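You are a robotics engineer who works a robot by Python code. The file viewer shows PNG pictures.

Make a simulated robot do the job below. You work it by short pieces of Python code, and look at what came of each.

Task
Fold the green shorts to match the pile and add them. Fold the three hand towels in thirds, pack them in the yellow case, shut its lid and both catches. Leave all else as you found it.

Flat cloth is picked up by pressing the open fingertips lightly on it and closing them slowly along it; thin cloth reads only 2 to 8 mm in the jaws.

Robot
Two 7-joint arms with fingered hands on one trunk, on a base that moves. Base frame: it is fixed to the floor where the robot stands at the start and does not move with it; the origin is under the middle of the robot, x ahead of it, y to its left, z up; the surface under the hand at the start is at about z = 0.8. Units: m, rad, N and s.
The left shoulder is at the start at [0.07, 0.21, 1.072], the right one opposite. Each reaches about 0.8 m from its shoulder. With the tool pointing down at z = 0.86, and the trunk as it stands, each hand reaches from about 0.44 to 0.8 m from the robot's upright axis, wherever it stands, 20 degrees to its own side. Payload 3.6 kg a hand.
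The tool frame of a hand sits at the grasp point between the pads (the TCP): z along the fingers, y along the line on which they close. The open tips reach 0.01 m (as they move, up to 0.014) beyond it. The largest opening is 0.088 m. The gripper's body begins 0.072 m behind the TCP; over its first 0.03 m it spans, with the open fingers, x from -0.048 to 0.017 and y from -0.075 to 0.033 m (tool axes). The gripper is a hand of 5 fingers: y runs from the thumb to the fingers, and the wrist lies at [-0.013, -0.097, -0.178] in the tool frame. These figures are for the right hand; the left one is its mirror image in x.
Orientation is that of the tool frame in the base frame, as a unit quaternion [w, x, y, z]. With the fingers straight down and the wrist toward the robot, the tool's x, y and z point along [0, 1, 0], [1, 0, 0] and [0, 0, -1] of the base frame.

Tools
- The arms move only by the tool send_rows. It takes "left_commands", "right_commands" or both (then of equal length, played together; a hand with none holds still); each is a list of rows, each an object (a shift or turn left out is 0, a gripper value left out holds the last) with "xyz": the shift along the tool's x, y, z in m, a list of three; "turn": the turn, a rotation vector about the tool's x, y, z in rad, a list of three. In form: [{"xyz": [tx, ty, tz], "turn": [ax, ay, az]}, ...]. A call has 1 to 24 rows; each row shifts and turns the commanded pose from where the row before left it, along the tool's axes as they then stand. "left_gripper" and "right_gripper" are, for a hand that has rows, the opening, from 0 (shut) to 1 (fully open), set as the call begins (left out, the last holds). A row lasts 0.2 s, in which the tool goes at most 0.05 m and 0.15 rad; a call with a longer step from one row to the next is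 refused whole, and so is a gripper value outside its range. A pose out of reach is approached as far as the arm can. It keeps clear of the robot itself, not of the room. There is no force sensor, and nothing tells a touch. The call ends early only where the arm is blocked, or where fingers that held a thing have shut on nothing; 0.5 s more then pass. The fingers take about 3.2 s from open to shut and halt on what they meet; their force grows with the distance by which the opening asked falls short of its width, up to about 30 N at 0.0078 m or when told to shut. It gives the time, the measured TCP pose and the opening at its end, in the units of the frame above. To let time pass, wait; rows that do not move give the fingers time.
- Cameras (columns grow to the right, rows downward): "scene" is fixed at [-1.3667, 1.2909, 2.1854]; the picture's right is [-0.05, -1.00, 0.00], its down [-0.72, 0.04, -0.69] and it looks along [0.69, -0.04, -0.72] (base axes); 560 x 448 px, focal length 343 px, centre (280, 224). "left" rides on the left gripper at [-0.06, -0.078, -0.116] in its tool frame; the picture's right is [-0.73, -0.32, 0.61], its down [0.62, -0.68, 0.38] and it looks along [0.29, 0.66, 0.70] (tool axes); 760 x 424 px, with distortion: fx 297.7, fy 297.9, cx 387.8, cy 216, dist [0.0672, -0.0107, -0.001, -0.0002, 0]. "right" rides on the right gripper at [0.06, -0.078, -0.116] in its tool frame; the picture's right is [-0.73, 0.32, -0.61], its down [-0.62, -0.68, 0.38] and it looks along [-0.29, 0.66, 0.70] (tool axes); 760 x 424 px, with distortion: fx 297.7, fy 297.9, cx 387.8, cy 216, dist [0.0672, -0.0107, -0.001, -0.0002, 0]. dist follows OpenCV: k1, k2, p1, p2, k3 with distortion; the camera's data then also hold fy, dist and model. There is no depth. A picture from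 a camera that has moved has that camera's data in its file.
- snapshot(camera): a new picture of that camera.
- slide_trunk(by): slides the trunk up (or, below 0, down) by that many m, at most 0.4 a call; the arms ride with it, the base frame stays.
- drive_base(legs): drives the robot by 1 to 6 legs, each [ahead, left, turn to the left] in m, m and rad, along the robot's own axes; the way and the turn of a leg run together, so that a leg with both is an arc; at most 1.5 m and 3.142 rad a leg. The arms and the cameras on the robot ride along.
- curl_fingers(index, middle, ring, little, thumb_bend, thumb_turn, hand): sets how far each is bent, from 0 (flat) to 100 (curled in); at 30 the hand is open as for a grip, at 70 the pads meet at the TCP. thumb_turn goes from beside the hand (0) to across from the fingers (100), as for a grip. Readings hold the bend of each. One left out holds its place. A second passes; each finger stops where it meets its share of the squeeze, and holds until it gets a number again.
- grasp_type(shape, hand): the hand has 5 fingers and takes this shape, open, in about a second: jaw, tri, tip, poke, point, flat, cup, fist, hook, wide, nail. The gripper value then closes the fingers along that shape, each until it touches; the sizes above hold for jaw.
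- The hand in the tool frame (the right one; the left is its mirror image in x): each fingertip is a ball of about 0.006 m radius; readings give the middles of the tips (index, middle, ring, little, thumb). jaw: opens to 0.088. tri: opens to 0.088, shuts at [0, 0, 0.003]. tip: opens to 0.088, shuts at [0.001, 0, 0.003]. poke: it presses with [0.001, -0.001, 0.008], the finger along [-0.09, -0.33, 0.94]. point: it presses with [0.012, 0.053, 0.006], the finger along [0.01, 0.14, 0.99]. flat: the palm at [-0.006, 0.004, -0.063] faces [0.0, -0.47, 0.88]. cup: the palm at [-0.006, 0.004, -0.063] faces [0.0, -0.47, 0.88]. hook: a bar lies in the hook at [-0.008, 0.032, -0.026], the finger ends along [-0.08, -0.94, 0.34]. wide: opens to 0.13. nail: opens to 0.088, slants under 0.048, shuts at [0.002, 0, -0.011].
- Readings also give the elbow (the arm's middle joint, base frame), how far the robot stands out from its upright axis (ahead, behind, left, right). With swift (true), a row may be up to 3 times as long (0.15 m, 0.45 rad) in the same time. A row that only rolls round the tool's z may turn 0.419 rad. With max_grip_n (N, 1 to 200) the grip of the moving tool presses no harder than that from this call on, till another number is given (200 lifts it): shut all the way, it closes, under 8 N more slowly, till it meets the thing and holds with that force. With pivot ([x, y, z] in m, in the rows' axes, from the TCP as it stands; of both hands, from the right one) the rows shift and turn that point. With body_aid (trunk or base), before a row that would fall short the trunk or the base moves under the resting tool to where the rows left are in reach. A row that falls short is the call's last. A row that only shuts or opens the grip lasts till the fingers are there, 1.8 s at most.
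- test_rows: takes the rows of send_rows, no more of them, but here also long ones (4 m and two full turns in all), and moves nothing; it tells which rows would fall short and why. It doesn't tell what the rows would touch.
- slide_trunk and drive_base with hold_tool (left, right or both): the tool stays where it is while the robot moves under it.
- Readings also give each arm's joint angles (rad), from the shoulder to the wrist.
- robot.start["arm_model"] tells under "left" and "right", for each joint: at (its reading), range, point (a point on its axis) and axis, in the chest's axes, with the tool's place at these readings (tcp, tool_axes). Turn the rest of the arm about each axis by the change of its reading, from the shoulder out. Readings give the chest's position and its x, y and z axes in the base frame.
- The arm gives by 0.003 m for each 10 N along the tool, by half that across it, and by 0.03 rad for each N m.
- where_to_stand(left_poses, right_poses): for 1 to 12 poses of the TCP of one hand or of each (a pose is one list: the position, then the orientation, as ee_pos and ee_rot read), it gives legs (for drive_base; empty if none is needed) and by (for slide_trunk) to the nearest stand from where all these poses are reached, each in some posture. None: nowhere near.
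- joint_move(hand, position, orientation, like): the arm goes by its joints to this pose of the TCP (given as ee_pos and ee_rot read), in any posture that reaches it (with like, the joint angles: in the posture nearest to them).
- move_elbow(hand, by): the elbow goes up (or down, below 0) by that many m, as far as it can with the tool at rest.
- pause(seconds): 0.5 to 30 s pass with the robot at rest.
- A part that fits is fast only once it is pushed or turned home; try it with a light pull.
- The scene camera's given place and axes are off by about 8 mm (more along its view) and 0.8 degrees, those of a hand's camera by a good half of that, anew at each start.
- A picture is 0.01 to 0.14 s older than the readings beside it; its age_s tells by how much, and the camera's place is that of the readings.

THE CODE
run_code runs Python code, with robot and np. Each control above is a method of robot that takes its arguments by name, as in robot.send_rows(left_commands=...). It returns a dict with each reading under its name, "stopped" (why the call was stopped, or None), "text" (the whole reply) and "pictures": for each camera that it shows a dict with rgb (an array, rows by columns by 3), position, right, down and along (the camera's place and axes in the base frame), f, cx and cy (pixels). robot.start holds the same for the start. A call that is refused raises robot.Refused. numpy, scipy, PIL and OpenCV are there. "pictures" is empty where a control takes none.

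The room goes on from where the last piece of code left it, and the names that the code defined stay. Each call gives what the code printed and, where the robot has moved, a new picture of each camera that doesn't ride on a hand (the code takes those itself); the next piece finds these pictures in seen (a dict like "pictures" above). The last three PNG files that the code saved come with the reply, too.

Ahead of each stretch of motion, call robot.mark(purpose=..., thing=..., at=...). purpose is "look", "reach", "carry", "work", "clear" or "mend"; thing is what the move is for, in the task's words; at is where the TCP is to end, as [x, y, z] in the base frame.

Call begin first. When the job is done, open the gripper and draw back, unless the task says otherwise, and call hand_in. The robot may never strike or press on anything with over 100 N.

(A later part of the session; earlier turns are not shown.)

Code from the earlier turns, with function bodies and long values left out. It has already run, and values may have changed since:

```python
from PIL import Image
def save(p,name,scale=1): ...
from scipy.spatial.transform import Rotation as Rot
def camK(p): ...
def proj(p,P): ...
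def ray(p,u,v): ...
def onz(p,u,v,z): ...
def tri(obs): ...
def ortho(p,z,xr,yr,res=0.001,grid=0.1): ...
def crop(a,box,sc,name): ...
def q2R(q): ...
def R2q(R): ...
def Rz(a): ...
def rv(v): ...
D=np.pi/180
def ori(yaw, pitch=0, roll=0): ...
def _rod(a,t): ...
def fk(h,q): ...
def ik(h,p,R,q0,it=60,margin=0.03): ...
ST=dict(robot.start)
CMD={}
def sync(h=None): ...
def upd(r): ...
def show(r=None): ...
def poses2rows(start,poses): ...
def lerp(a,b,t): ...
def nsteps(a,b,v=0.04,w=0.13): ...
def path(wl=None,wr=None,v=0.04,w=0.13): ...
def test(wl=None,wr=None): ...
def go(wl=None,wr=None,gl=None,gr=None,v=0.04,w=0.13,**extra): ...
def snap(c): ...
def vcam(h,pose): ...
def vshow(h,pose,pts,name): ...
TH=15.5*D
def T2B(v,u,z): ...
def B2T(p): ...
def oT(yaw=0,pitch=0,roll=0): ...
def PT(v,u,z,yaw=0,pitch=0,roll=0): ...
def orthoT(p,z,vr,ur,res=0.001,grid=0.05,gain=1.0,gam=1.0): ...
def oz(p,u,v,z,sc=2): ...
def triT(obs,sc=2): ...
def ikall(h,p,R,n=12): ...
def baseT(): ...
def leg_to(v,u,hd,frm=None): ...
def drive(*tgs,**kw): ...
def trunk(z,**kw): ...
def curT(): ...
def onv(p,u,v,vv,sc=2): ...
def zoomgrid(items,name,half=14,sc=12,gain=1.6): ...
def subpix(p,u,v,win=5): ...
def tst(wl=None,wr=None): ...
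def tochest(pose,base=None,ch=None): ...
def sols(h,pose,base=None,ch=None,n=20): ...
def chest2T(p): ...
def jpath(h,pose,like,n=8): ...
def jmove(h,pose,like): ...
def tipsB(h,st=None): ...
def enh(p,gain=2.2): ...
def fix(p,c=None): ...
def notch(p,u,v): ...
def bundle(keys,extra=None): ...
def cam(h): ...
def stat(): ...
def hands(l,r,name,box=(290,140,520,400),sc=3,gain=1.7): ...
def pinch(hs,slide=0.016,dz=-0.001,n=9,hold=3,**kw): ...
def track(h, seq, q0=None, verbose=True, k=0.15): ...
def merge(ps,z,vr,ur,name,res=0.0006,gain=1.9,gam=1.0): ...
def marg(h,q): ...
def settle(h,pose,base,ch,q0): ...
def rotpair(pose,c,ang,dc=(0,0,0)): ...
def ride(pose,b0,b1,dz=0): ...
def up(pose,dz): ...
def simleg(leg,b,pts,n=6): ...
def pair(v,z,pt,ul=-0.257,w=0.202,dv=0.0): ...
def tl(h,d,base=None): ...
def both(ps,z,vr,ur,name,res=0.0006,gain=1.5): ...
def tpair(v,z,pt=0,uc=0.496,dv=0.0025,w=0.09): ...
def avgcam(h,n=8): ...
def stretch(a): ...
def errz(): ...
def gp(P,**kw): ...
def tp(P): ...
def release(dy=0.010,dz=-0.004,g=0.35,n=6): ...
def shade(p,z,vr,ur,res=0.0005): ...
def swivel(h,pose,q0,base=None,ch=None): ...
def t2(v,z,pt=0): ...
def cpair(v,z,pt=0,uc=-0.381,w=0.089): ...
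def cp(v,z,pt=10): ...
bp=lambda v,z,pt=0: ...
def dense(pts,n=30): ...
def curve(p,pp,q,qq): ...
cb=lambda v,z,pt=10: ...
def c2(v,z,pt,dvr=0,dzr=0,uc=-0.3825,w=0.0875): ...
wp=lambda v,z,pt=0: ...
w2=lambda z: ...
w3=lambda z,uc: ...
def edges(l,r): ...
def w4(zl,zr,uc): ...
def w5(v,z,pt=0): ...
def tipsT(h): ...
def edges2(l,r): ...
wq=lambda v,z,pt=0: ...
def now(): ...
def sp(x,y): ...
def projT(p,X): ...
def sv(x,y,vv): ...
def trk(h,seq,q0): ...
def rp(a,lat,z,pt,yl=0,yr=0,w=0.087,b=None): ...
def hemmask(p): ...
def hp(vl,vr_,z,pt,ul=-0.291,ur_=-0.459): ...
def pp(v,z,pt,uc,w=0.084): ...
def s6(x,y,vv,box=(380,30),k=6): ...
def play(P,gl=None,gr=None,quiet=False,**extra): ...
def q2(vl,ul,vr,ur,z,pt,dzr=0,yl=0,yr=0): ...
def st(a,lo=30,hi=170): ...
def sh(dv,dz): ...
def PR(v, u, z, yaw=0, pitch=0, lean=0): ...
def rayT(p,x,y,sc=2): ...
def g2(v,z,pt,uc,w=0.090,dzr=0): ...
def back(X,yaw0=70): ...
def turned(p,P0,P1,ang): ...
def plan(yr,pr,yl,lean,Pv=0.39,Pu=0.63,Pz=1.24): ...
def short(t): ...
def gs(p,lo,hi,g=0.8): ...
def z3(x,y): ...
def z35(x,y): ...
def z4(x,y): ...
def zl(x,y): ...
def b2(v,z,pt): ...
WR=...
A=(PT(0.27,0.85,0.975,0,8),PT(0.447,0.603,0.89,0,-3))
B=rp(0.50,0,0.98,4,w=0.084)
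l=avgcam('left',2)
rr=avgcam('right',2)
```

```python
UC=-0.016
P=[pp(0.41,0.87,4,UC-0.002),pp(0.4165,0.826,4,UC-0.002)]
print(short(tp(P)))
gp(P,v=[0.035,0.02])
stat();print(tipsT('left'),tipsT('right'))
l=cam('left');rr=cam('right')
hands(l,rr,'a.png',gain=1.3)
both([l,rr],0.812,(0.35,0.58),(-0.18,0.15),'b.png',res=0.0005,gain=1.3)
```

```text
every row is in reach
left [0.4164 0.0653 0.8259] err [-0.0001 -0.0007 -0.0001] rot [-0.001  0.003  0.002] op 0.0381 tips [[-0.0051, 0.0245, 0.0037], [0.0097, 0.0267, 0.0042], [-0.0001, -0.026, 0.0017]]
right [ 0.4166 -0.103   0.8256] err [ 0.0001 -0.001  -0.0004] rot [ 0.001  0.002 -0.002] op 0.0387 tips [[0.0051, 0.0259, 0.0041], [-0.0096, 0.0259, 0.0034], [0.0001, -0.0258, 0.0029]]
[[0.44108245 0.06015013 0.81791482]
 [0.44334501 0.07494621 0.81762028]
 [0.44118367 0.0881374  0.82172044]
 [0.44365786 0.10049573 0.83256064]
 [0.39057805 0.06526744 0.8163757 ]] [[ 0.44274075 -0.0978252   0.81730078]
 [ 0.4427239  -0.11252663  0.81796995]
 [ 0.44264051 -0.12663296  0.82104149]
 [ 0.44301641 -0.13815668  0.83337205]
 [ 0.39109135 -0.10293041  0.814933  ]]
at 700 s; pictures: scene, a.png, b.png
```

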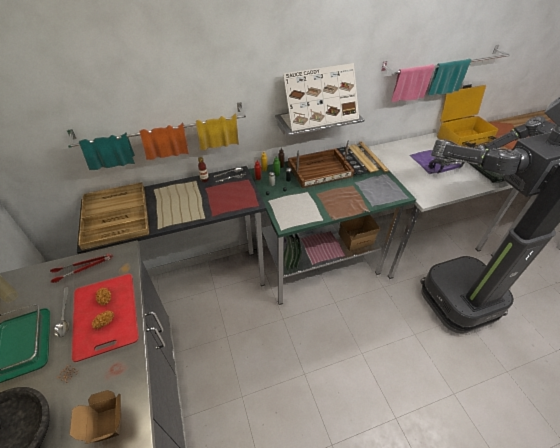

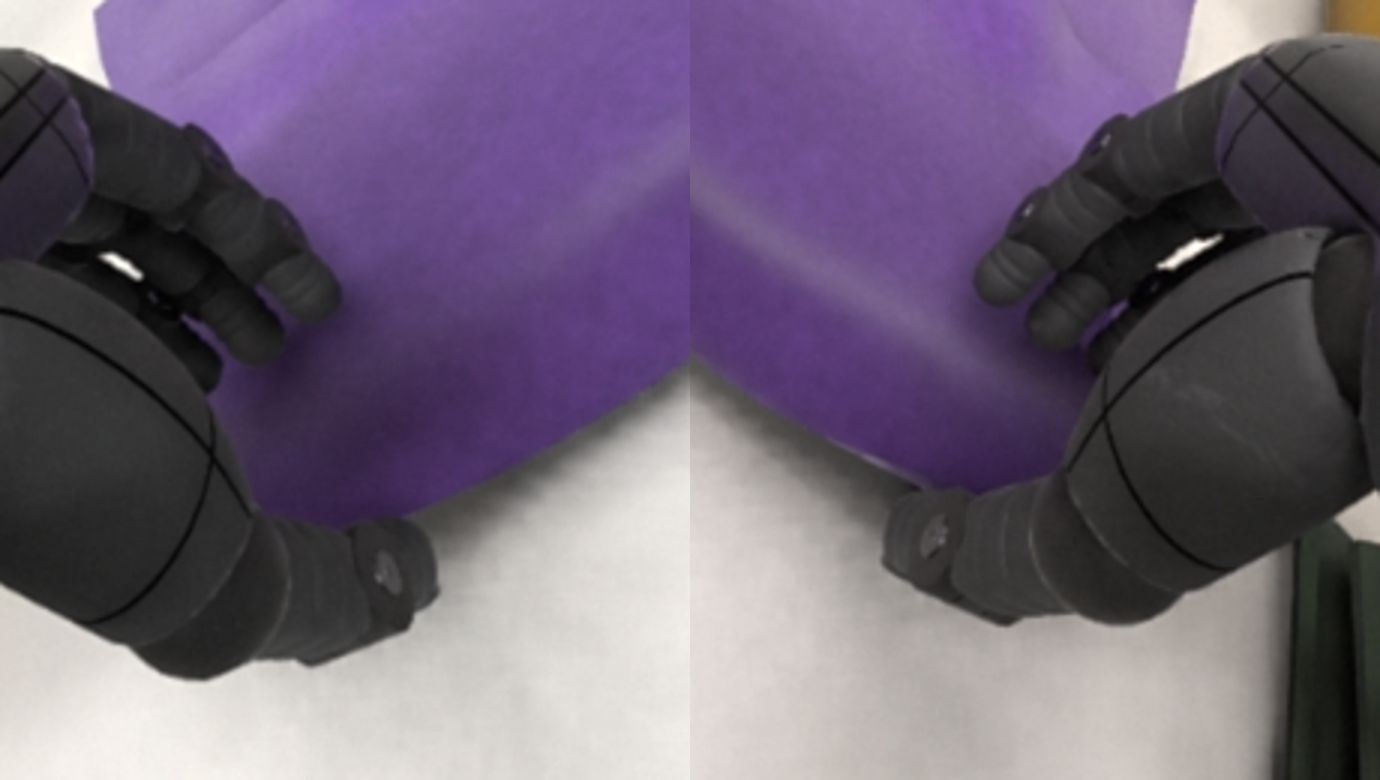

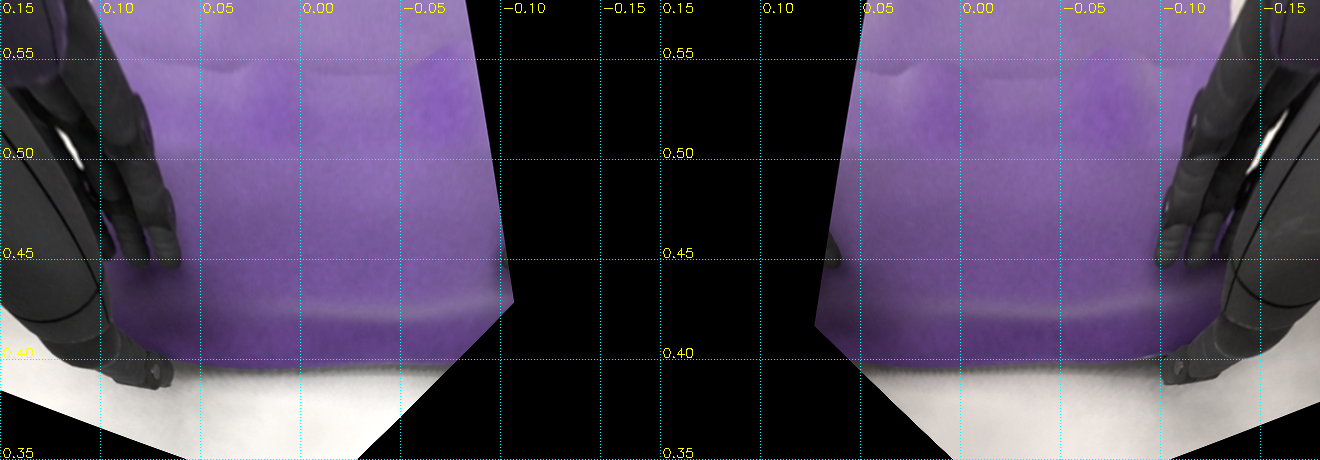

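```python
gp([pp(0.414,0.8135,4,UC-0.001)],v=0.006)
stat()
l=cam('left');rr=cam('right')
hands(l,rr,'a.png',gain=1.3)
```

```text
left [0.4139 0.066  0.8144] err [-0.0001 -0.001   0.0009] rot [-0.002  0.004  0.004] op 0.0397 tips [[-0.0052, 0.0253, 0.0038], [0.0102, 0.0253, 0.0027], [-0.0001, -0.026, 0.0017]]
right [ 0.4142 -0.1023  0.8145] err [ 0.0002 -0.0013  0.001 ] rot [-0.003  0.003 -0.002] op 0.039 tips [[0.0051, 0.0259, 0.0041], [-0.0096, 0.0259, 0.0034], [0.0001, -0.0258, 0.0029]]
at 702 s; pictures: scene, a.png
```

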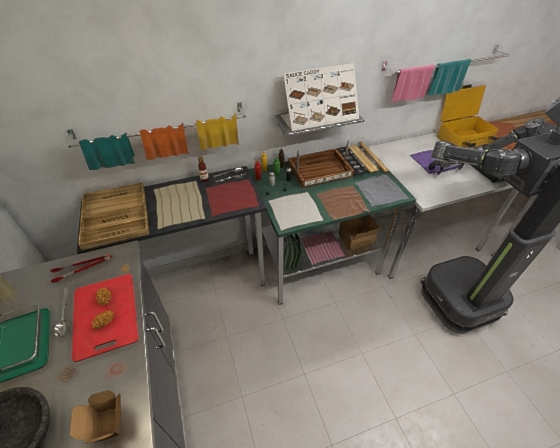

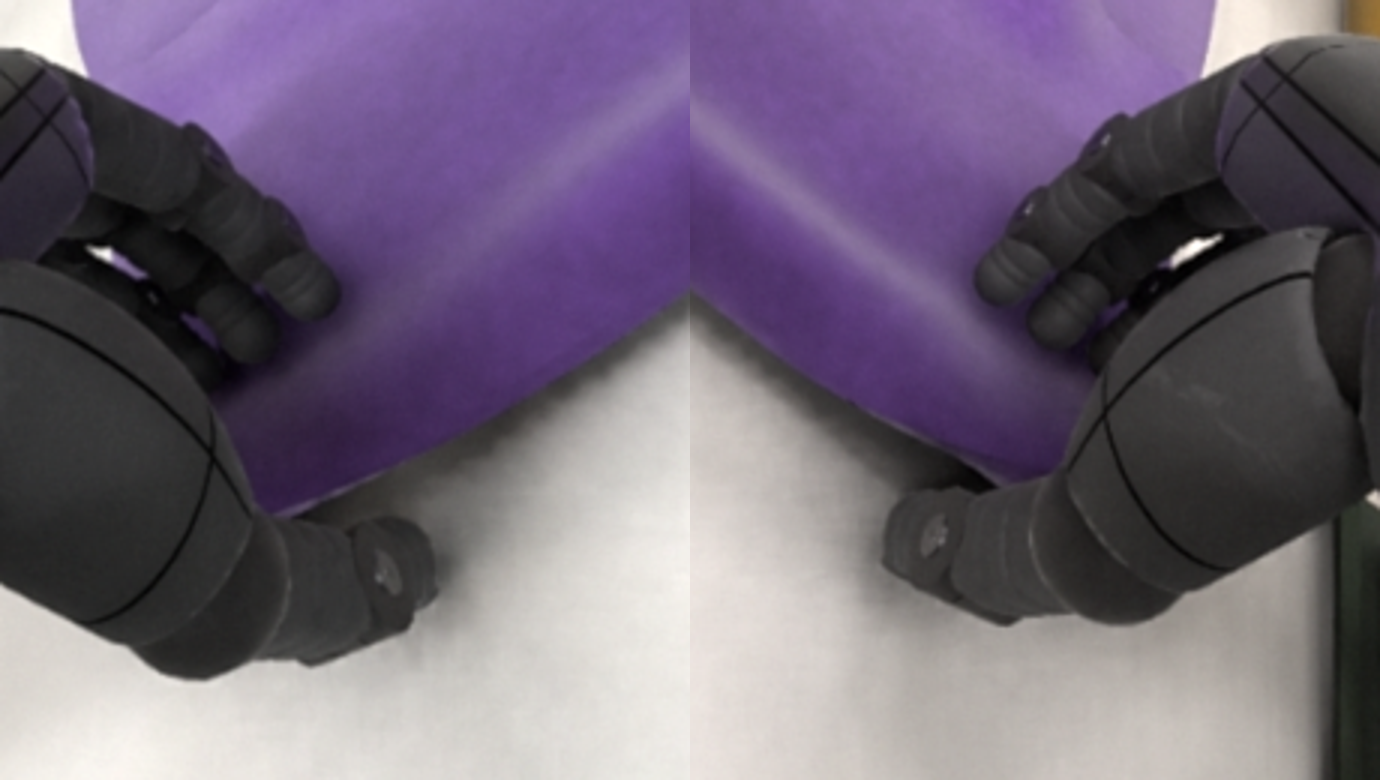

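```python
robot.mark(purpose='work',thing='purple hand towel, pinch its first fold',at=[float(x) for x in CMD['left'][0]])
pinch(['left','right'],slide=0,dz=0.001,n=10,hold=3,max_grip_n=14)
stat()
l=cam('left');rr=cam('right')
hands(l,rr,'a.png',gain=1.4)
both([l,rr],0.808,(0.35,0.68),(-0.18,0.15),'b.png',res=0.0005,gain=1.3)
```

```text
left [0.4133 0.0661 0.8156] err [-0.0007 -0.0009  0.0011] rot [-0.001  0.003  0.002] op 0.0 tips [[-0.0096, 0.0013, 0.0029], [0.0092, 0.0037, 0.0037], [-0.0021, -0.0127, 0.004]]
right [ 0.4139 -0.1011  0.8159] err [-0.0001 -0.0001  0.0014] rot [-0.002  0.005 -0.002] op 0.0 tips [[0.0061, 0.0043, 0.0038], [-0.0102, 0.0027, 0.0033], [0.0011, -0.0109, 0.0033]]
at 706 s; pictures: scene, a.png, b.png
```

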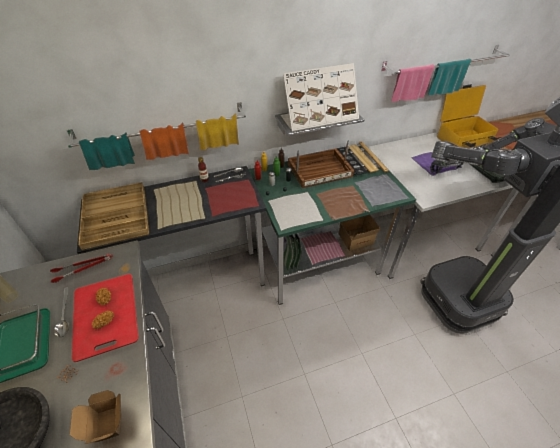

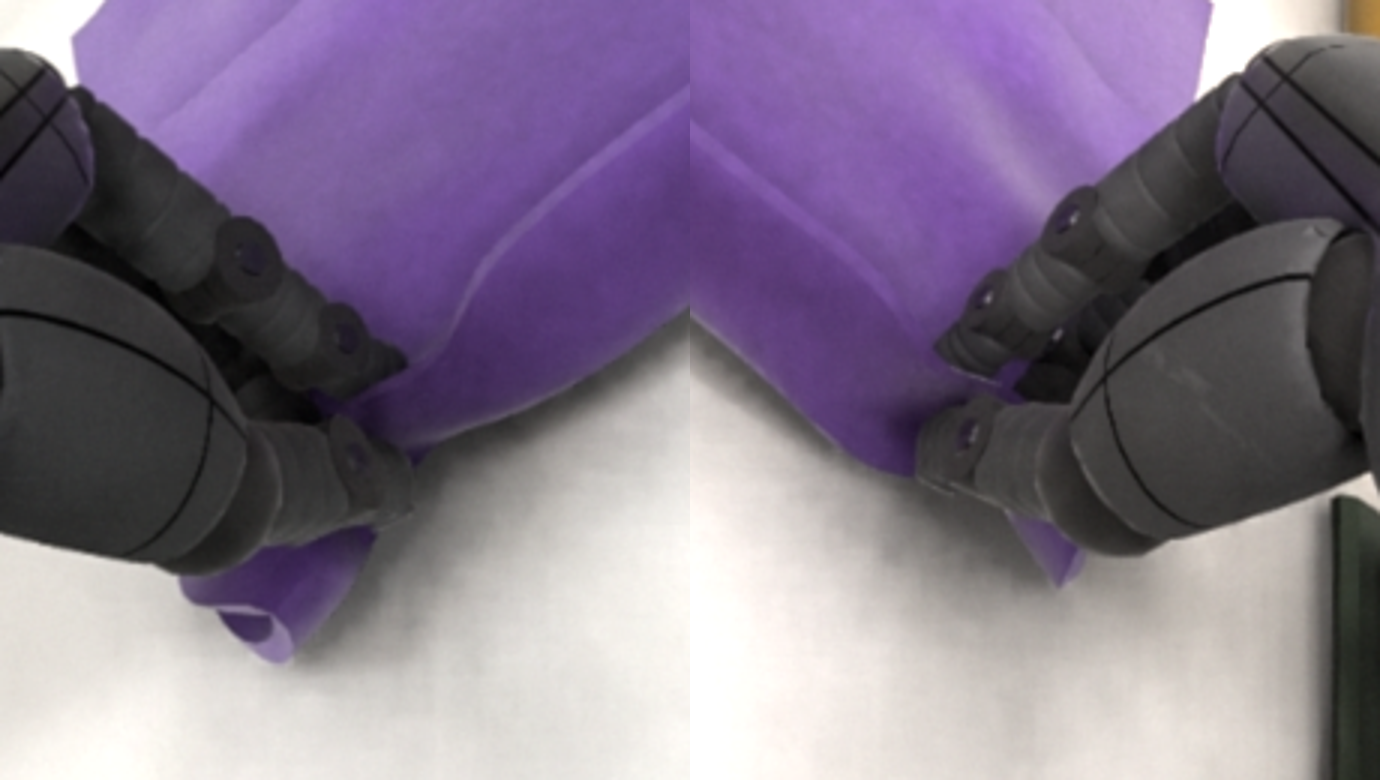

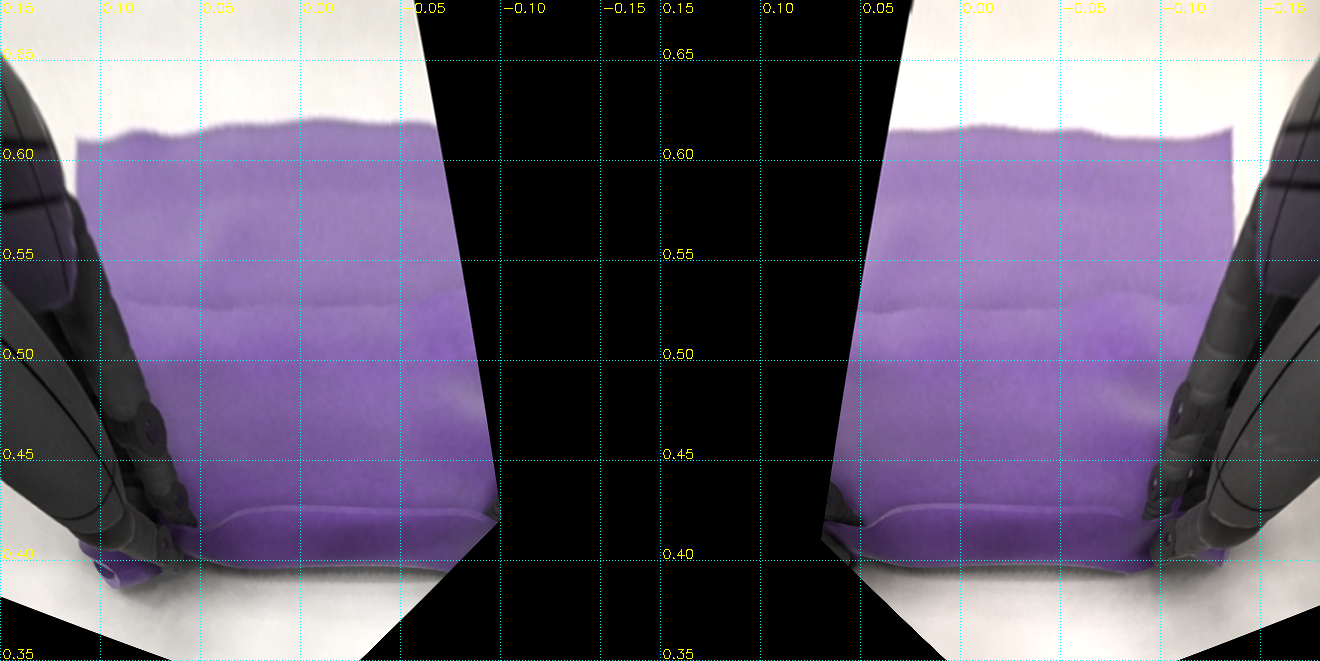

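```python
P=[pp(0.43,0.88,6,-0.017),pp(0.45,1.0,14,-0.025),pp(0.43,1.11,24,-0.04)]
print(short(tp(P)))
robot.mark(purpose='carry',thing='purple hand towel to the yellow case',at=[float(x) for x in P[-1][0][0]])
gp(P,v=[0.018,0.03,0.03])
stat()
robot.pause(seconds=0.5)
l=cam('left');rr=cam('right')
Image.fromarray(np.hstack([enh(l,1.4),enh(rr,1.4)])).save('a.png')
s=snap('scene');Image.fromarray(s['rgb']).crop((380,70,560,230)).resize((1080,960),Image.BICUBIC).save('b.png')
```

```text
every row is in reach
left [0.4286 0.0419 1.1103] err [-0.0014 -0.0021  0.0003] rot [-0.001  0.001 -0.002] op 0.0 tips [[-0.0096, 0.0013, 0.0029], [0.0092, 0.0037, 0.0037], [-0.0021, -0.012, 0.0037]]
right [ 0.4288 -0.1249  1.1101] err [-0.0012 -0.0009  0.0001] rot [ 0.     0.002 -0.002] op 0.0 tips [[0.0015, 0.0039, 0.0042], [-0.0086, 0.0018, 0.0032], [-0.001, -0.0113, 0.0033]]
at 713 s; pictures: scene, a.png, b.png
```

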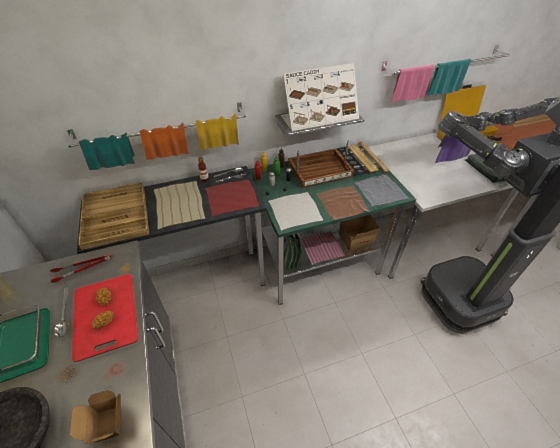

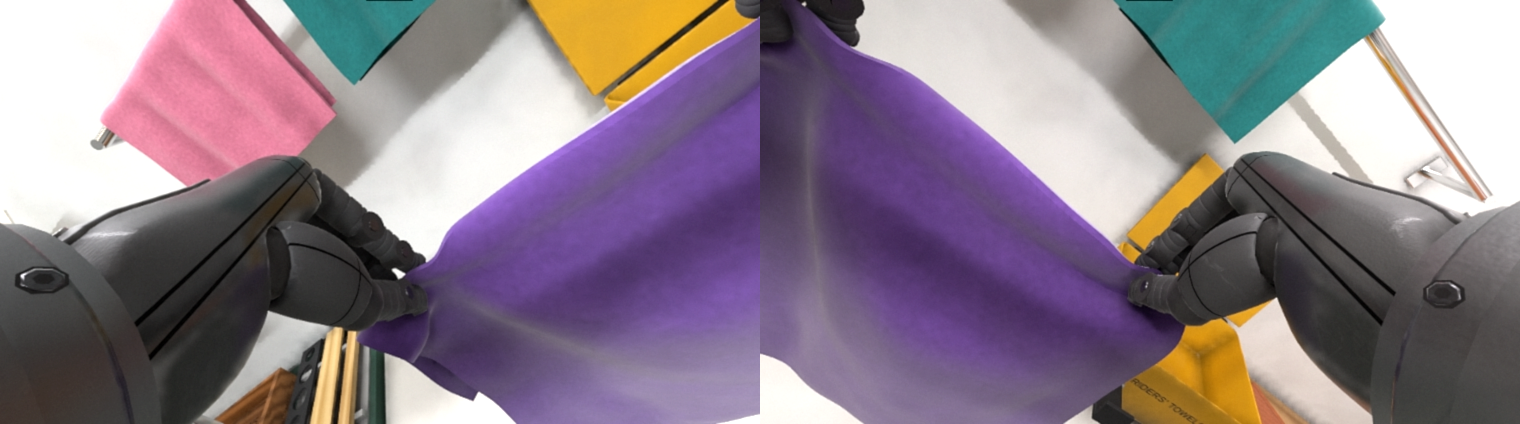

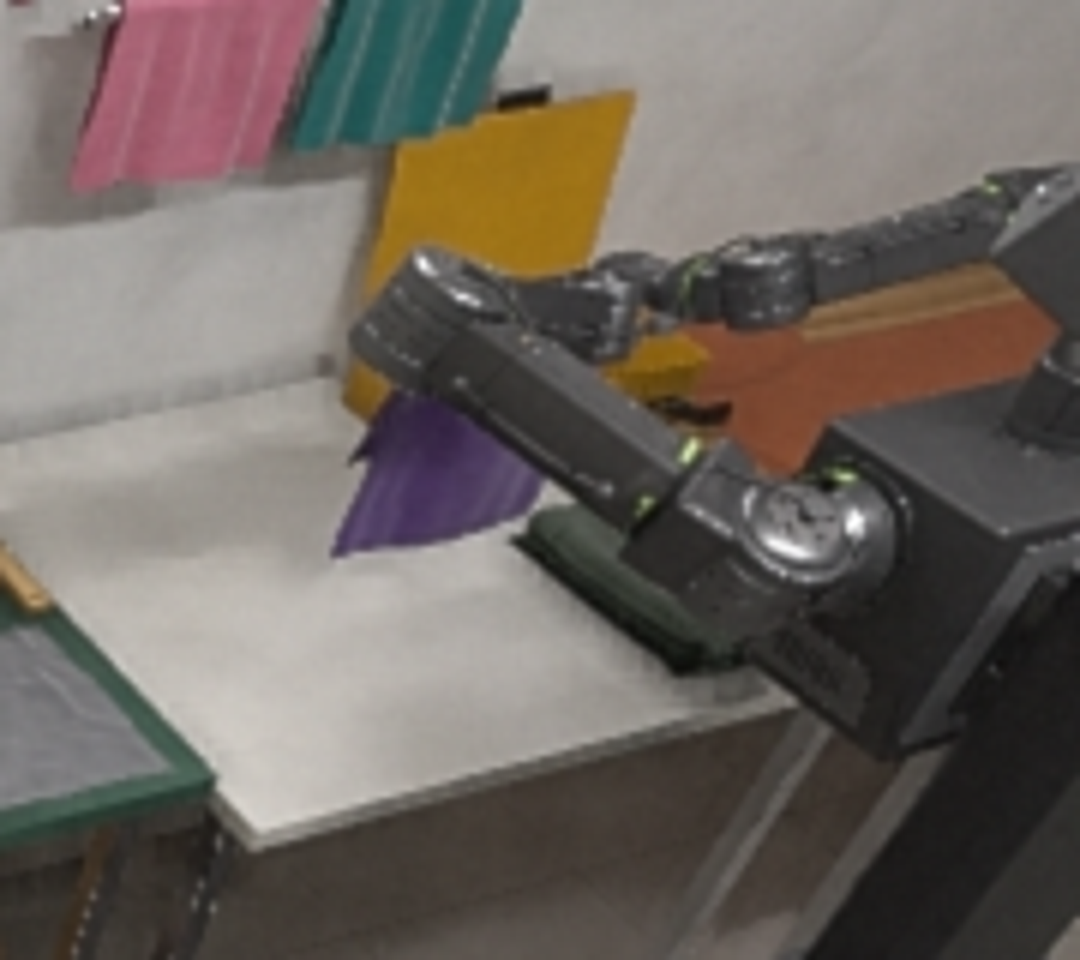

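```python
print(triT([(l,474*2,400*2),(s,438.2*2,147.2*2)]))
for vv in (0.43,0.44,0.45,0.46): print(vv,'short L cam',onv(l,474*2,400*2,vv),'scene short',onv(s,438.2*2,147.2*2,vv-0.02),'scene long',onv(s,435.5*2,162.8*2,vv-0.02))
# reference: case lid top right corner and pink hem in scene
print(onv(s,(380+634/6)*2,(70+92/6)*2,0.817),onv(s,(380+72/6)*2,(70+191/6)*2,0.715))
l=avgcam('left',3);rr=avgcam('right',3)
A=Image.fromarray(enh(l,1.8)).crop((330,220,560,424)).resize((920,816),Image.BICUBIC)
B=Image.fromarray(enh(rr,1.8)).crop((0,0,200,424)).resize((385,816),Image.BICUBIC)
Image.fromarray(np.hstack([np.array(A),np.array(B)])).save('a.png')
```

```text
(array([0.4497, 0.0925, 0.9629]), [0.0025, 0.0025])
0.43 short L cam [0.43  0.076 0.999] scene short [0.41  0.132 0.994] scene long [0.41  0.104 0.871]
0.44 short L cam [0.44  0.084 0.983] scene short [0.42  0.122 0.985] scene long [0.42  0.093 0.862]
0.45 short L cam [0.45  0.092 0.967] scene short [0.43  0.111 0.977] scene long [0.43  0.083 0.852]
0.46 short L cam [0.46  0.1   0.951] scene short [0.44  0.1   0.968] scene long [0.44  0.072 0.843]
[ 0.817 -0.512  1.11 ] [0.715 0.316 1.169]
at 713 s; pictures: a.png
```

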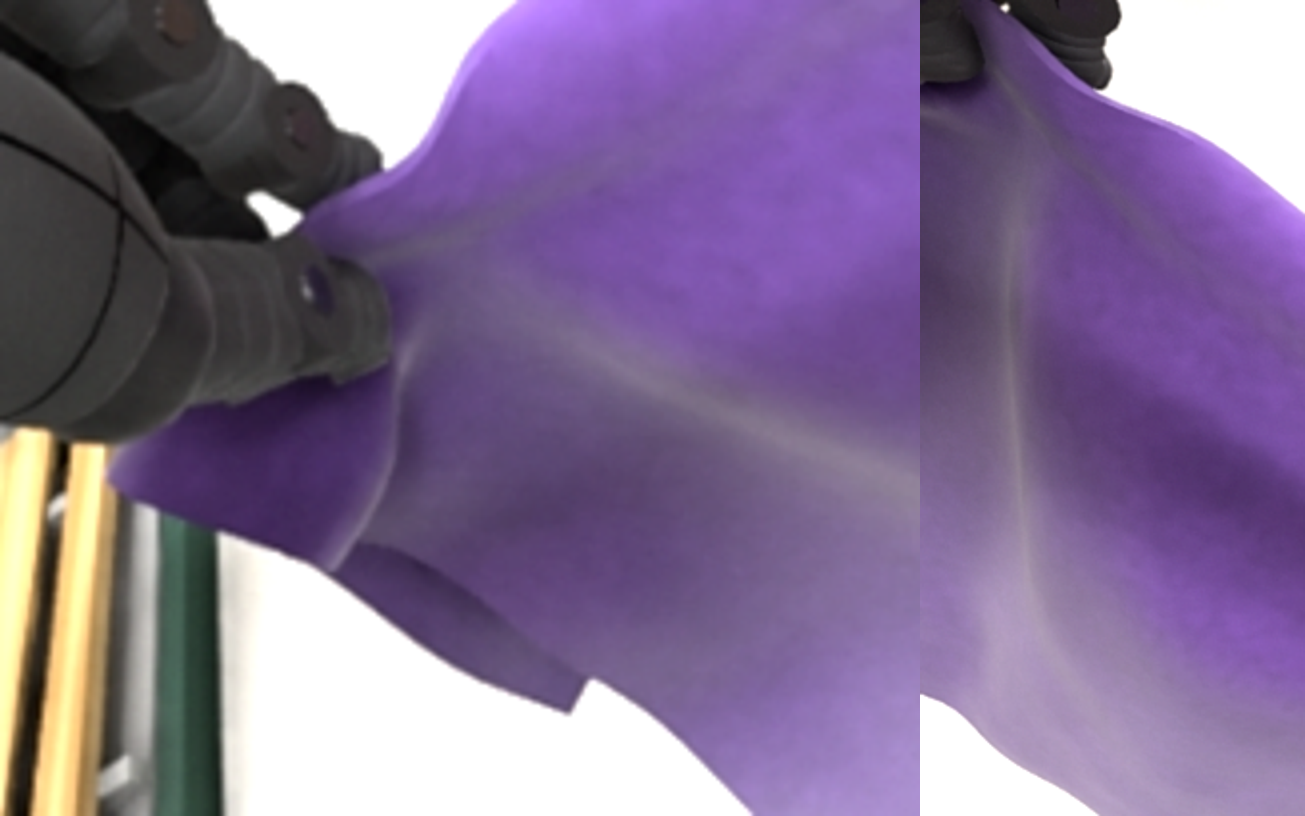

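```python
print(ST['chest position'],ST['trunk travel left (down, up)'],ST['stands out'],robot.start['chest position'])
print(np.round(ST['left_joint angles'],2),np.round(ST['right_joint angles'],2))
am=robot.start['arm_model']
for j in (am['left'] if isinstance(am['left'],list) else am['left'].items()): print(j)
def W(P): return [list(map(float,list(p)+list(np.roll(Rot.from_matrix(R).as_quat(),1)))) for p,R in P]
try:
    from scipy.spatial.transform import Rotation as Rot
    Q=[pp(0.725,1.19,24,-0.386),pp(0.722,1.048,24,-0.386),pp(0.595,0.94,10,-0.386),pp(0.725,0.84,3,-0.386)]
    print(robot.where_to_stand(left_poses=W([q[0] for q in Q]),right_poses=W([q[1] for q in Q]))['text'][:600])
except Exception as e: print(e)
```

```text
[-0.125, -0.055, 1.237] [-0.773, 0.167] [0.59, 0.27, 0.41, 0.46] [0.0022, 0.0018, 1.0715]
[ 1.92  0.54 -1.97  2.05  0.63 -1.3   1.79] [ 1.91  0.69 -1.97  2.11  0.58 -1.24  1.72]
('at', [-1.13429, 1.21108, 1.62595, 2.19685, 1.54776, -1.41424, 0.26965])
('range', [[-1.15192, 2.96706], [-0.40143, 2.56563], [-2.56563, 2.56563], [0.03491, 2.51327], [-2.86234, 2.86234], [-1.41372, 1.41372], [-3.00197, 3.00197]])
('point', [[0.0678, 0.1405, 0.0005], [0.0678, 0.2085, 0.0006], [0.0384, 0.2946, -0.013], [-0.006, 0.5059, -0.0317], [0.08, 0.5093, 0.0143], [0.249, 0.4569, 0.1033], [0.2822, 0.457, 0.0594]])
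('axis', [[0.0, -1.0, -0.0017], [0.4247, 0.0015, -0.9053], [0.3187, -0.9363, 0.1479], [0.4708, 0.0209, -0.882], [-0.8533, 0.2645, -0.4493], [-0.2129, -0.9634, -0.1627], [-0.6031, -0.0014, 0.7976]])
('slides', [False, False, False, False, False, False, False])
('tcp', [0.3462, 0.4447, -0.0744])
('tool_axes', [[0.0004, 1.0, 0.0021], [1.0, -0.0004, 0.0017], [0.0017, 0.0021, -1.0]])
legs: [[0.225, -0.225, 0.0], [0.0, 0.0, -0.262]]
by: -0.1
at 713 s; pictures: scene
```

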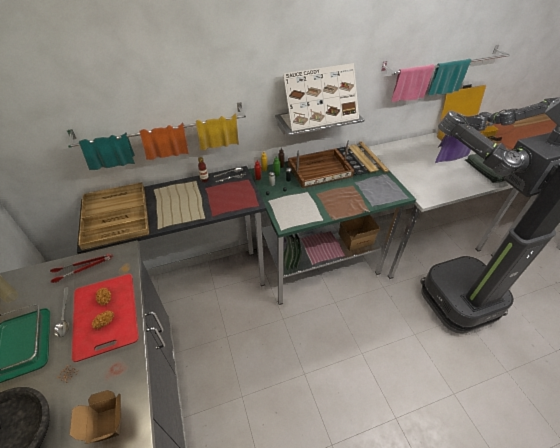

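```python
from scipy.optimize import least_squares
from scipy.spatial.transform import Rotation as Rot
AM=robot.start['arm_model']
def fk_c(h,q):
    m=AM[h];R=np.eye(3);t=np.zeros(3)
    for i in range(7):
        a=np.array(m['axis'][i]);a=a/np.linalg.norm(a);p=np.array(m['point'][i])
        Ri=Rot.from_rotvec(a*(q[i]-m['at'][i])).as_matrix()
        t=t+R@(p-Ri@p);R=R@Ri
    return R@np.array(m['tcp'])+t,R@np.array(m['tool_axes']).T
def chestpose(b,cz):
    p=T2B(b[0],b[1],cz);return np.array(p),Rot.from_euler('z',TH+b[2]*D).as_matrix()
def ik(h,pose,b,cz,q0,reg=0.003):
    cp,cR=chestpose(b,cz);pt=cR.T@(pose[0]-cp);Rt=cR.T@pose[1]
    lo,hi=np.array(AM[h]['range']).T
    def f(q):
        p,R=fk_c(h,q);return np.r_[p-pt,0.2*Rot.from_matrix(R@Rt.T).as_rotvec(),reg*(q-q0)]
    s_=least_squares(f,np.clip(q0,lo+0.021,hi-0.021),bounds=(lo+0.02,hi-0.02))
    return s_.x,np.linalg.norm(s_.fun[:6])
print(np.round(np.array(ST['chest axes']),3))
for h in('left','right'):
    q,e=ik(h,CMD[h],baseT(),1.237,np.array(ST[h+'_joint angles']));print(np.round(q,2),round(e,4))
def chk(Q,b,cz,verbose=True):
    for i,h in enumerate(('left','right')):
        q=np.array(ST[h+'_joint angles']);o=[]
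        for w in Q:
            if w[i] is None: continue
            q,e=ik(h,w[i],b,cz,q);o.append('%.0f(e%.2f,w%.2f)'%(e*1000,q[3],q[5]))
        print(' ',h,' '.join(o))
Q=[pp(0.59,1.19,35,-0.386),pp(0.70,1.185,38,-0.386),pp(0.722,1.048,24,-0.386),pp(0.595,0.94,10,-0.386),pp(0.68,0.90,5,-0.386),pp(0.725,0.84,3,-0.386)]
for cz in(1.237,1.19,1.14,1.10):
    print(cz);chk(Q,(0.09,-0.213,0),cz)
```

```text
[[ 0.964  0.266 -0.003]
 [-0.266  0.964  0.   ]
 [ 0.003  0.001  1.   ]]
[ 1.91  0.54 -1.98  2.02  0.62 -1.26  1.78] 0.0
[ 1.9   0.68 -1.97  2.07  0.59 -1.22  1.71] 0.0
1.237
  left 0(e1.96,w-1.39) 0(e1.61,w-1.18) 0(e1.38,w-1.01) 0(e1.67,w-1.14) 0(e1.20,w-0.89) 0(e0.63,w-0.73)
  right 0(e2.44,w-1.09) 0(e2.04,w-0.89) 0(e1.82,w-0.77) 0(e2.11,w-0.89) 0(e1.66,w-0.68) 0(e1.27,w-0.49)
1.19
  left 0(e1.92,w-1.39) 0(e1.58,w-1.18) 0(e1.40,w-1.05) 0(e1.73,w-1.18) 0(e1.28,w-0.95) 0(e0.83,w-0.81)
  right 0(e2.40,w-1.12) 0(e2.02,w-0.91) 0(e1.84,w-0.81) 0(e2.18,w-0.94) 0(e1.73,w-0.75) 0(e1.39,w-0.59)
1.14
  left 0(e1.86,w-1.39) 0(e1.52,w-1.18) 0(e1.40,w-1.08) 0(e1.77,w-1.22) 0(e1.34,w-1.02) 0(e0.96,w-0.89)
  right 0(e2.32,w-1.17) 0(e1.96,w-0.94) 0(e1.84,w-0.86) 0(e2.22,w-1.01) 0(e1.79,w-0.84) 0(e1.48,w-0.68)
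1.1
  left 0(e1.79,w-1.39) 0(e1.46,w-1.19) 0(e1.38,w-1.10) 0(e1.78,w-1.24) 0(e1.37,w-1.07) 0(e1.03,w-0.94)
  right 0(e2.24,w-1.20) 0(e1.89,w-0.97) 0(e1.82,w-0.91) 0(e2.23,w-1.06) 0(e1.81,w-0.90) 0(e1.52,w-0.76)
at 713 s; pictures: none, as the robot has not moved
```

```python
P=[rp(0.555,-0.10,1.185,34,w=0.084),rp(0.55,-0.173,1.195,37,w=0.084)]
print(short(tp(P)))
robot.mark(purpose='carry',thing='purple hand towel into the yellow case',at=[float(x) for x in pp(0.722,1.048,24,-0.386)[0][0]])
gp(P,v=0.025)
drive((0.09,-0.213,0))
stat()
l=cam('left');rr=cam('right')
Image.fromarray(np.hstack([enh(l,1.3),enh(rr,1.3)])).save('a.png')
Q=[pp(0.715,1.185,36,-0.386),pp(0.72,1.075,24,-0.386),pp(0.718,1.048,24,-0.386),pp(0.665,1.0,18,-0.386),pp(0.595,0.94,10,-0.386),pp(0.63,0.932,7,-0.386),pp(0.68,0.90,5,-0.386),pp(0.725,0.84,3,-0.386)]
print(short(tp(Q)))
s=snap('scene');Image.fromarray(s['rgb']).crop((400,50,560,190)).resize((960,840),Image.BICUBIC).save('b.png')
```

```text
every row is in reach
legs [[ 0.232 -0.194 -0.002]] now [ 0.096  -0.212  -0.1447] None
left [ 0.6399 -0.3081  1.1941] err [0. 0. 0.] rot [0. 0. 0.] op 0.0 tips [[-0.0096, 0.0013, 0.0029], [0.0092, 0.0037, 0.0037], [-0.0021, -0.012, 0.0037]]
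right [ 0.6393 -0.4749  1.1936] err [0. 0. 0.] rot [0. 0. 0.] op 0.0 tips [[0.0015, 0.0039, 0.0042], [-0.0082, 0.0024, 0.0038], [-0.0004, -0.0099, 0.0034]]
every row is in reach
at 720 s; pictures: scene, a.png, b.png
```

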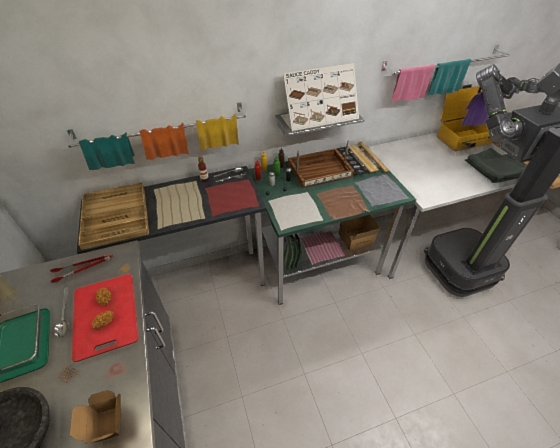

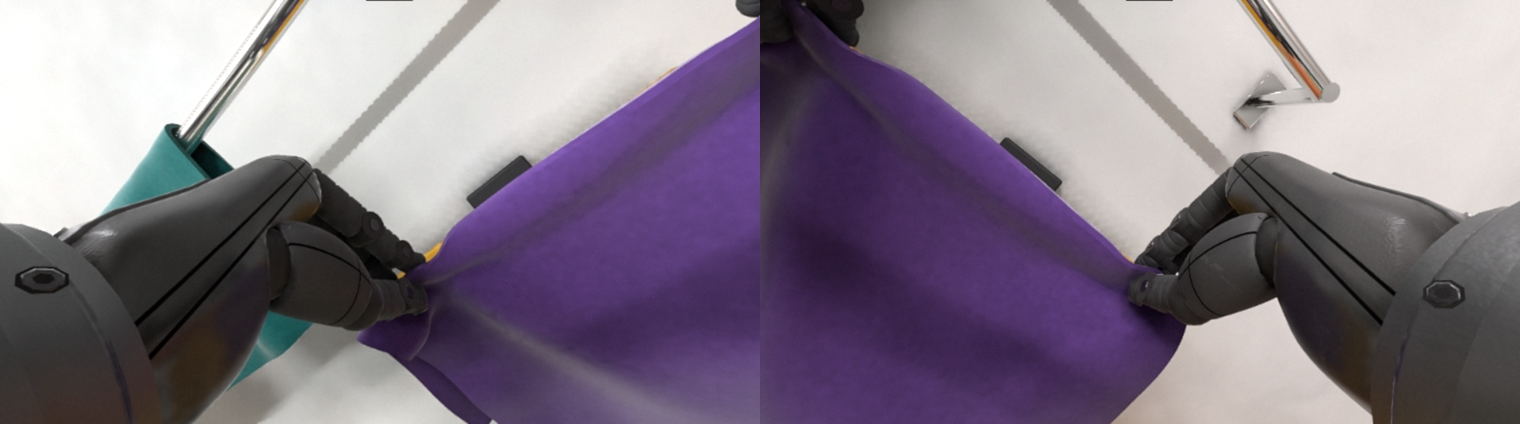

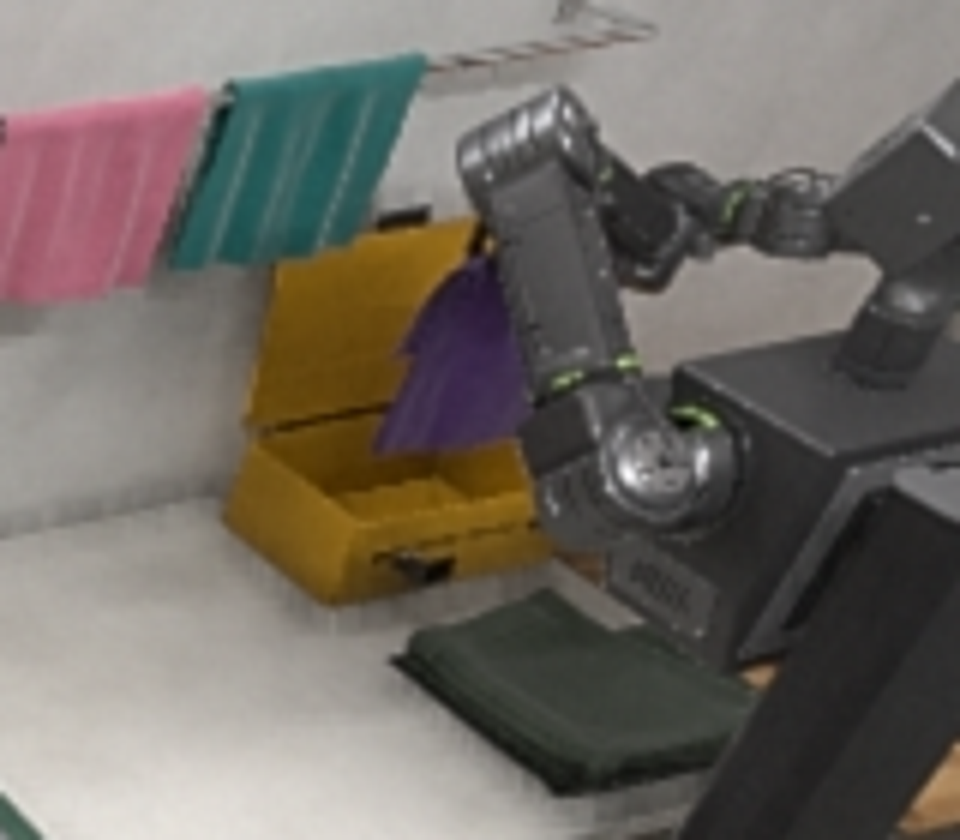

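```python
UCC=-0.386
Q=[pp(0.70,1.165,30,UCC),pp(0.722,1.11,20,UCC),pp(0.724,1.066,12,UCC)]
print(short(tp(Q)))
gp(Q,v=[0.02,0.02,0.014])
stat()
l=cam('left');rr=cam('right')
Image.fromarray(np.hstack([enh(l,1.6),enh(rr,1.6)])).save('a.png')
s=snap('scene');Image.fromarray(s['rgb']).crop((420,70,520,170)).resize((900,900),Image.BICUBIC).save('b.png')
```

```text
every row is in reach
left [ 0.7226 -0.3017  1.0673] err [-0.0014  0.0003  0.0013] rot [-0.005 -0.003 -0.002] op 0.0 tips [[-0.0096, 0.0013, 0.0029], [0.0092, 0.0037, 0.0037], [-0.0021, -0.012, 0.0037]]
right [ 0.7228 -0.4688  1.0667] err [-0.0012  0.0012  0.0007] rot [ 0.001  0.    -0.   ] op 0.0 tips [[0.0048, 0.0031, 0.004], [-0.0103, 0.0029, 0.0055], [-0.0021, -0.0081, 0.0023]]
at 726 s; pictures: scene, a.png, b.png
```

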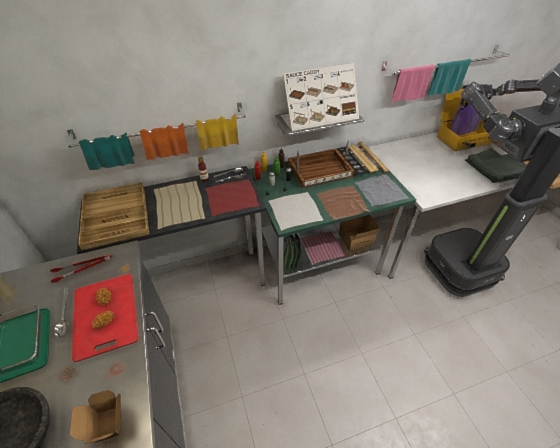

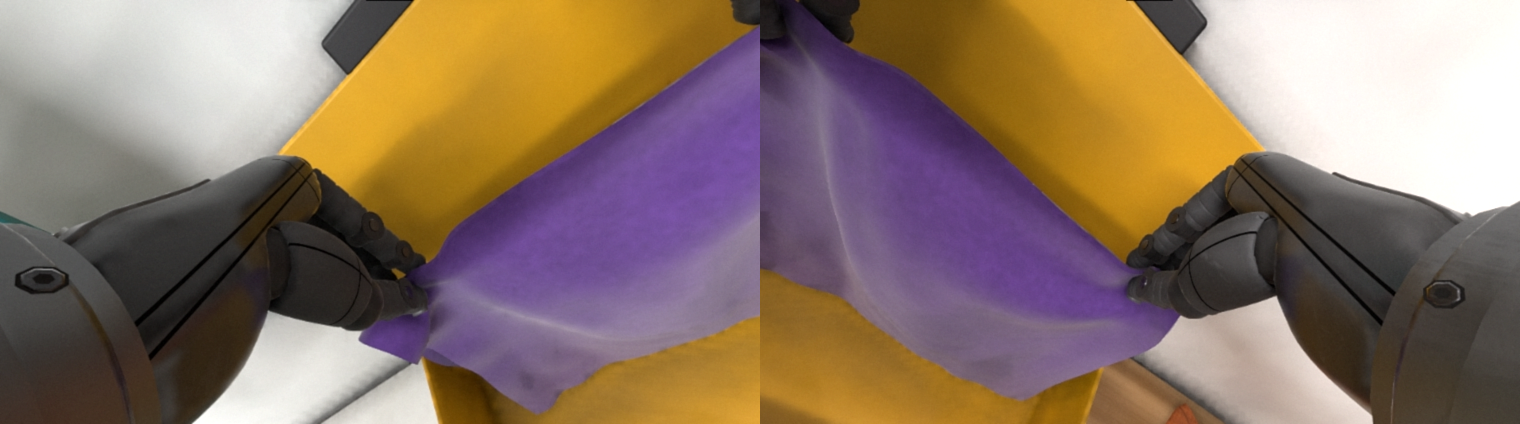

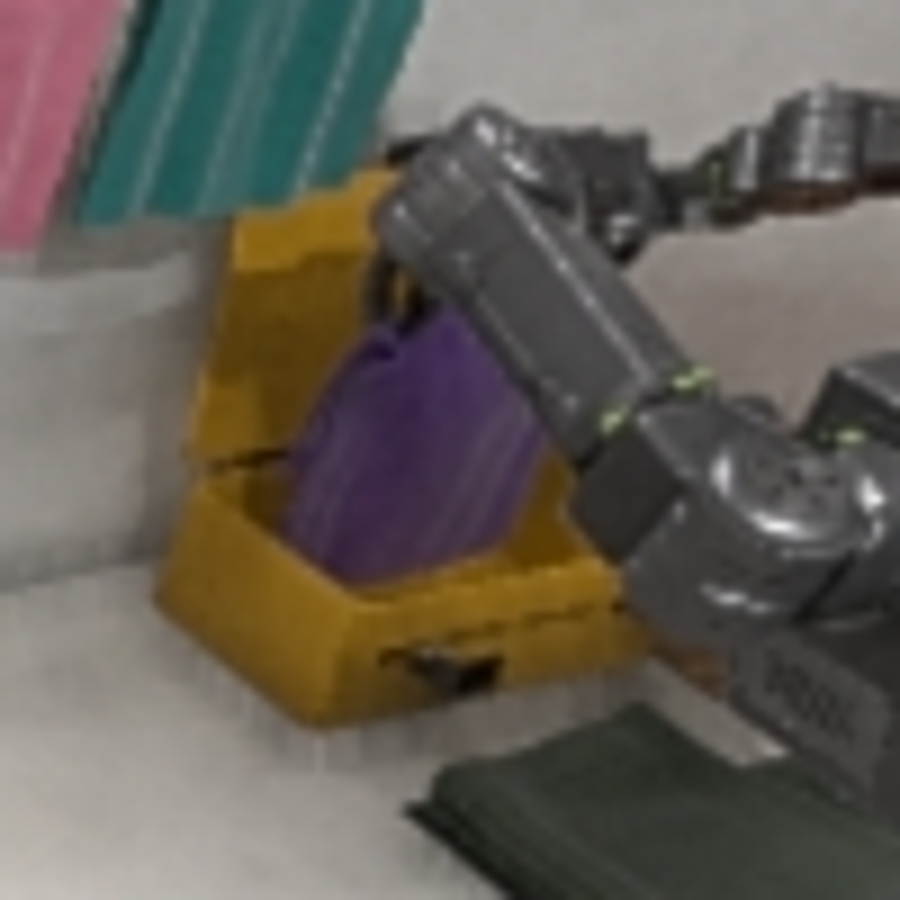

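```python
l=avgcam('left',3);rr=avgcam('right',3)
both([l,rr],0.815,(0.60,0.82),(-0.56,-0.20),'b.png',res=0.0005,gain=1.8)
for z in(0.81,0.82,0.835): print(z,oz(l,541*2,414*2,z),oz(rr,(1020-760)*2,400*2,z))
```

```text
0.81 [ 0.7204 -0.2627  0.81  ] [ 0.7309 -0.5178  0.81  ]
0.82 [ 0.7177 -0.2655  0.82  ] [ 0.7277 -0.5147  0.82  ]
0.835 [ 0.7136 -0.2696  0.835 ] [ 0.723 -0.51   0.835]
at 726 s; pictures: b.png
```

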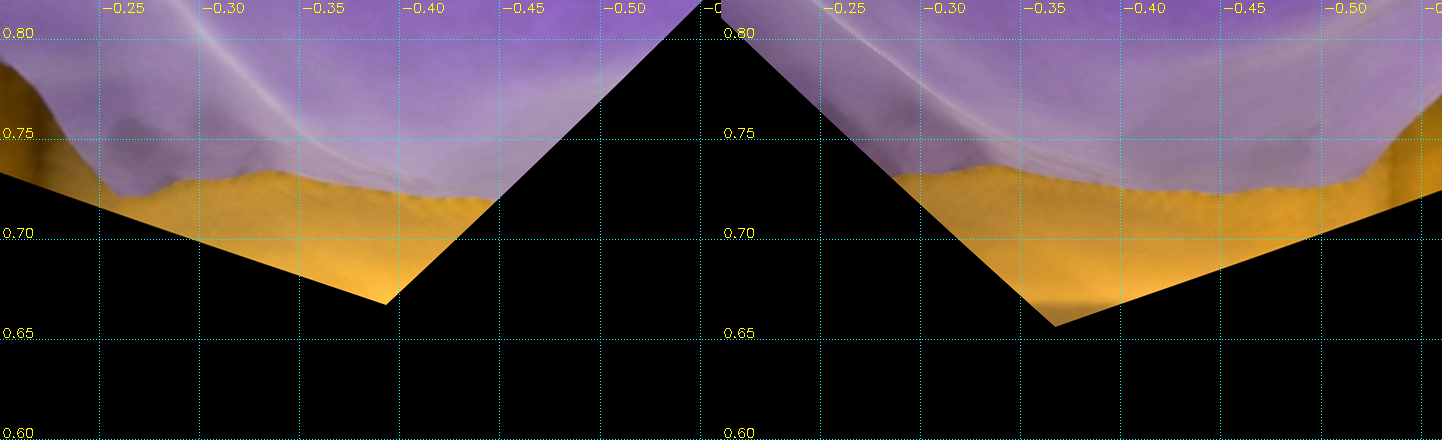

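```python
UCC=-0.381
robot.mark(purpose='work',thing='purple hand towel, fold in thirds in the case',at=[float(x) for x in pp(0.725,0.84,3,UCC)[0][0]])
Q=[pp(0.729,1.046,12,UCC),pp(0.712,1.03,12,UCC),pp(0.655,0.985,10,UCC),pp(0.598,0.94,8,UCC)]
print(short(tp(Q)))
gp(Q,v=[0.012,0.012,0.016,0.014])
stat()
l=cam('left');rr=cam('right')
Image.fromarray(np.hstack([enh(l,1.6),enh(rr,1.6)])).save('a.png')
s=snap('scene');Image.fromarray(s['rgb']).crop((420,70,520,170)).resize((900,900),Image.BICUBIC).save('c.png')
both([l,rr],0.815,(0.55,0.82),(-0.56,-0.20),'b.png',res=0.0005,gain=1.8)
```

```text
every row is in reach
left [ 0.5977 -0.2955  0.9407] err [-0.0003  0.0015  0.0007] rot [-0.006 -0.003 -0.001] op 0.0 tips [[-0.0096, 0.0013, 0.0029], [0.0092, 0.0037, 0.0037], [-0.0013, -0.012, 0.0036]]
right [ 0.5976 -0.4637  0.9403] err [-0.0004  0.0013  0.0003] rot [-0.001 -0.003 -0.003] op 0.0 tips [[0.0079, 0.0013, 0.0027], [-0.006, 0.0034, 0.0048], [0.0001, -0.0102, 0.0026]]
at 730 s; pictures: scene, a.png, c.png, b.png
```

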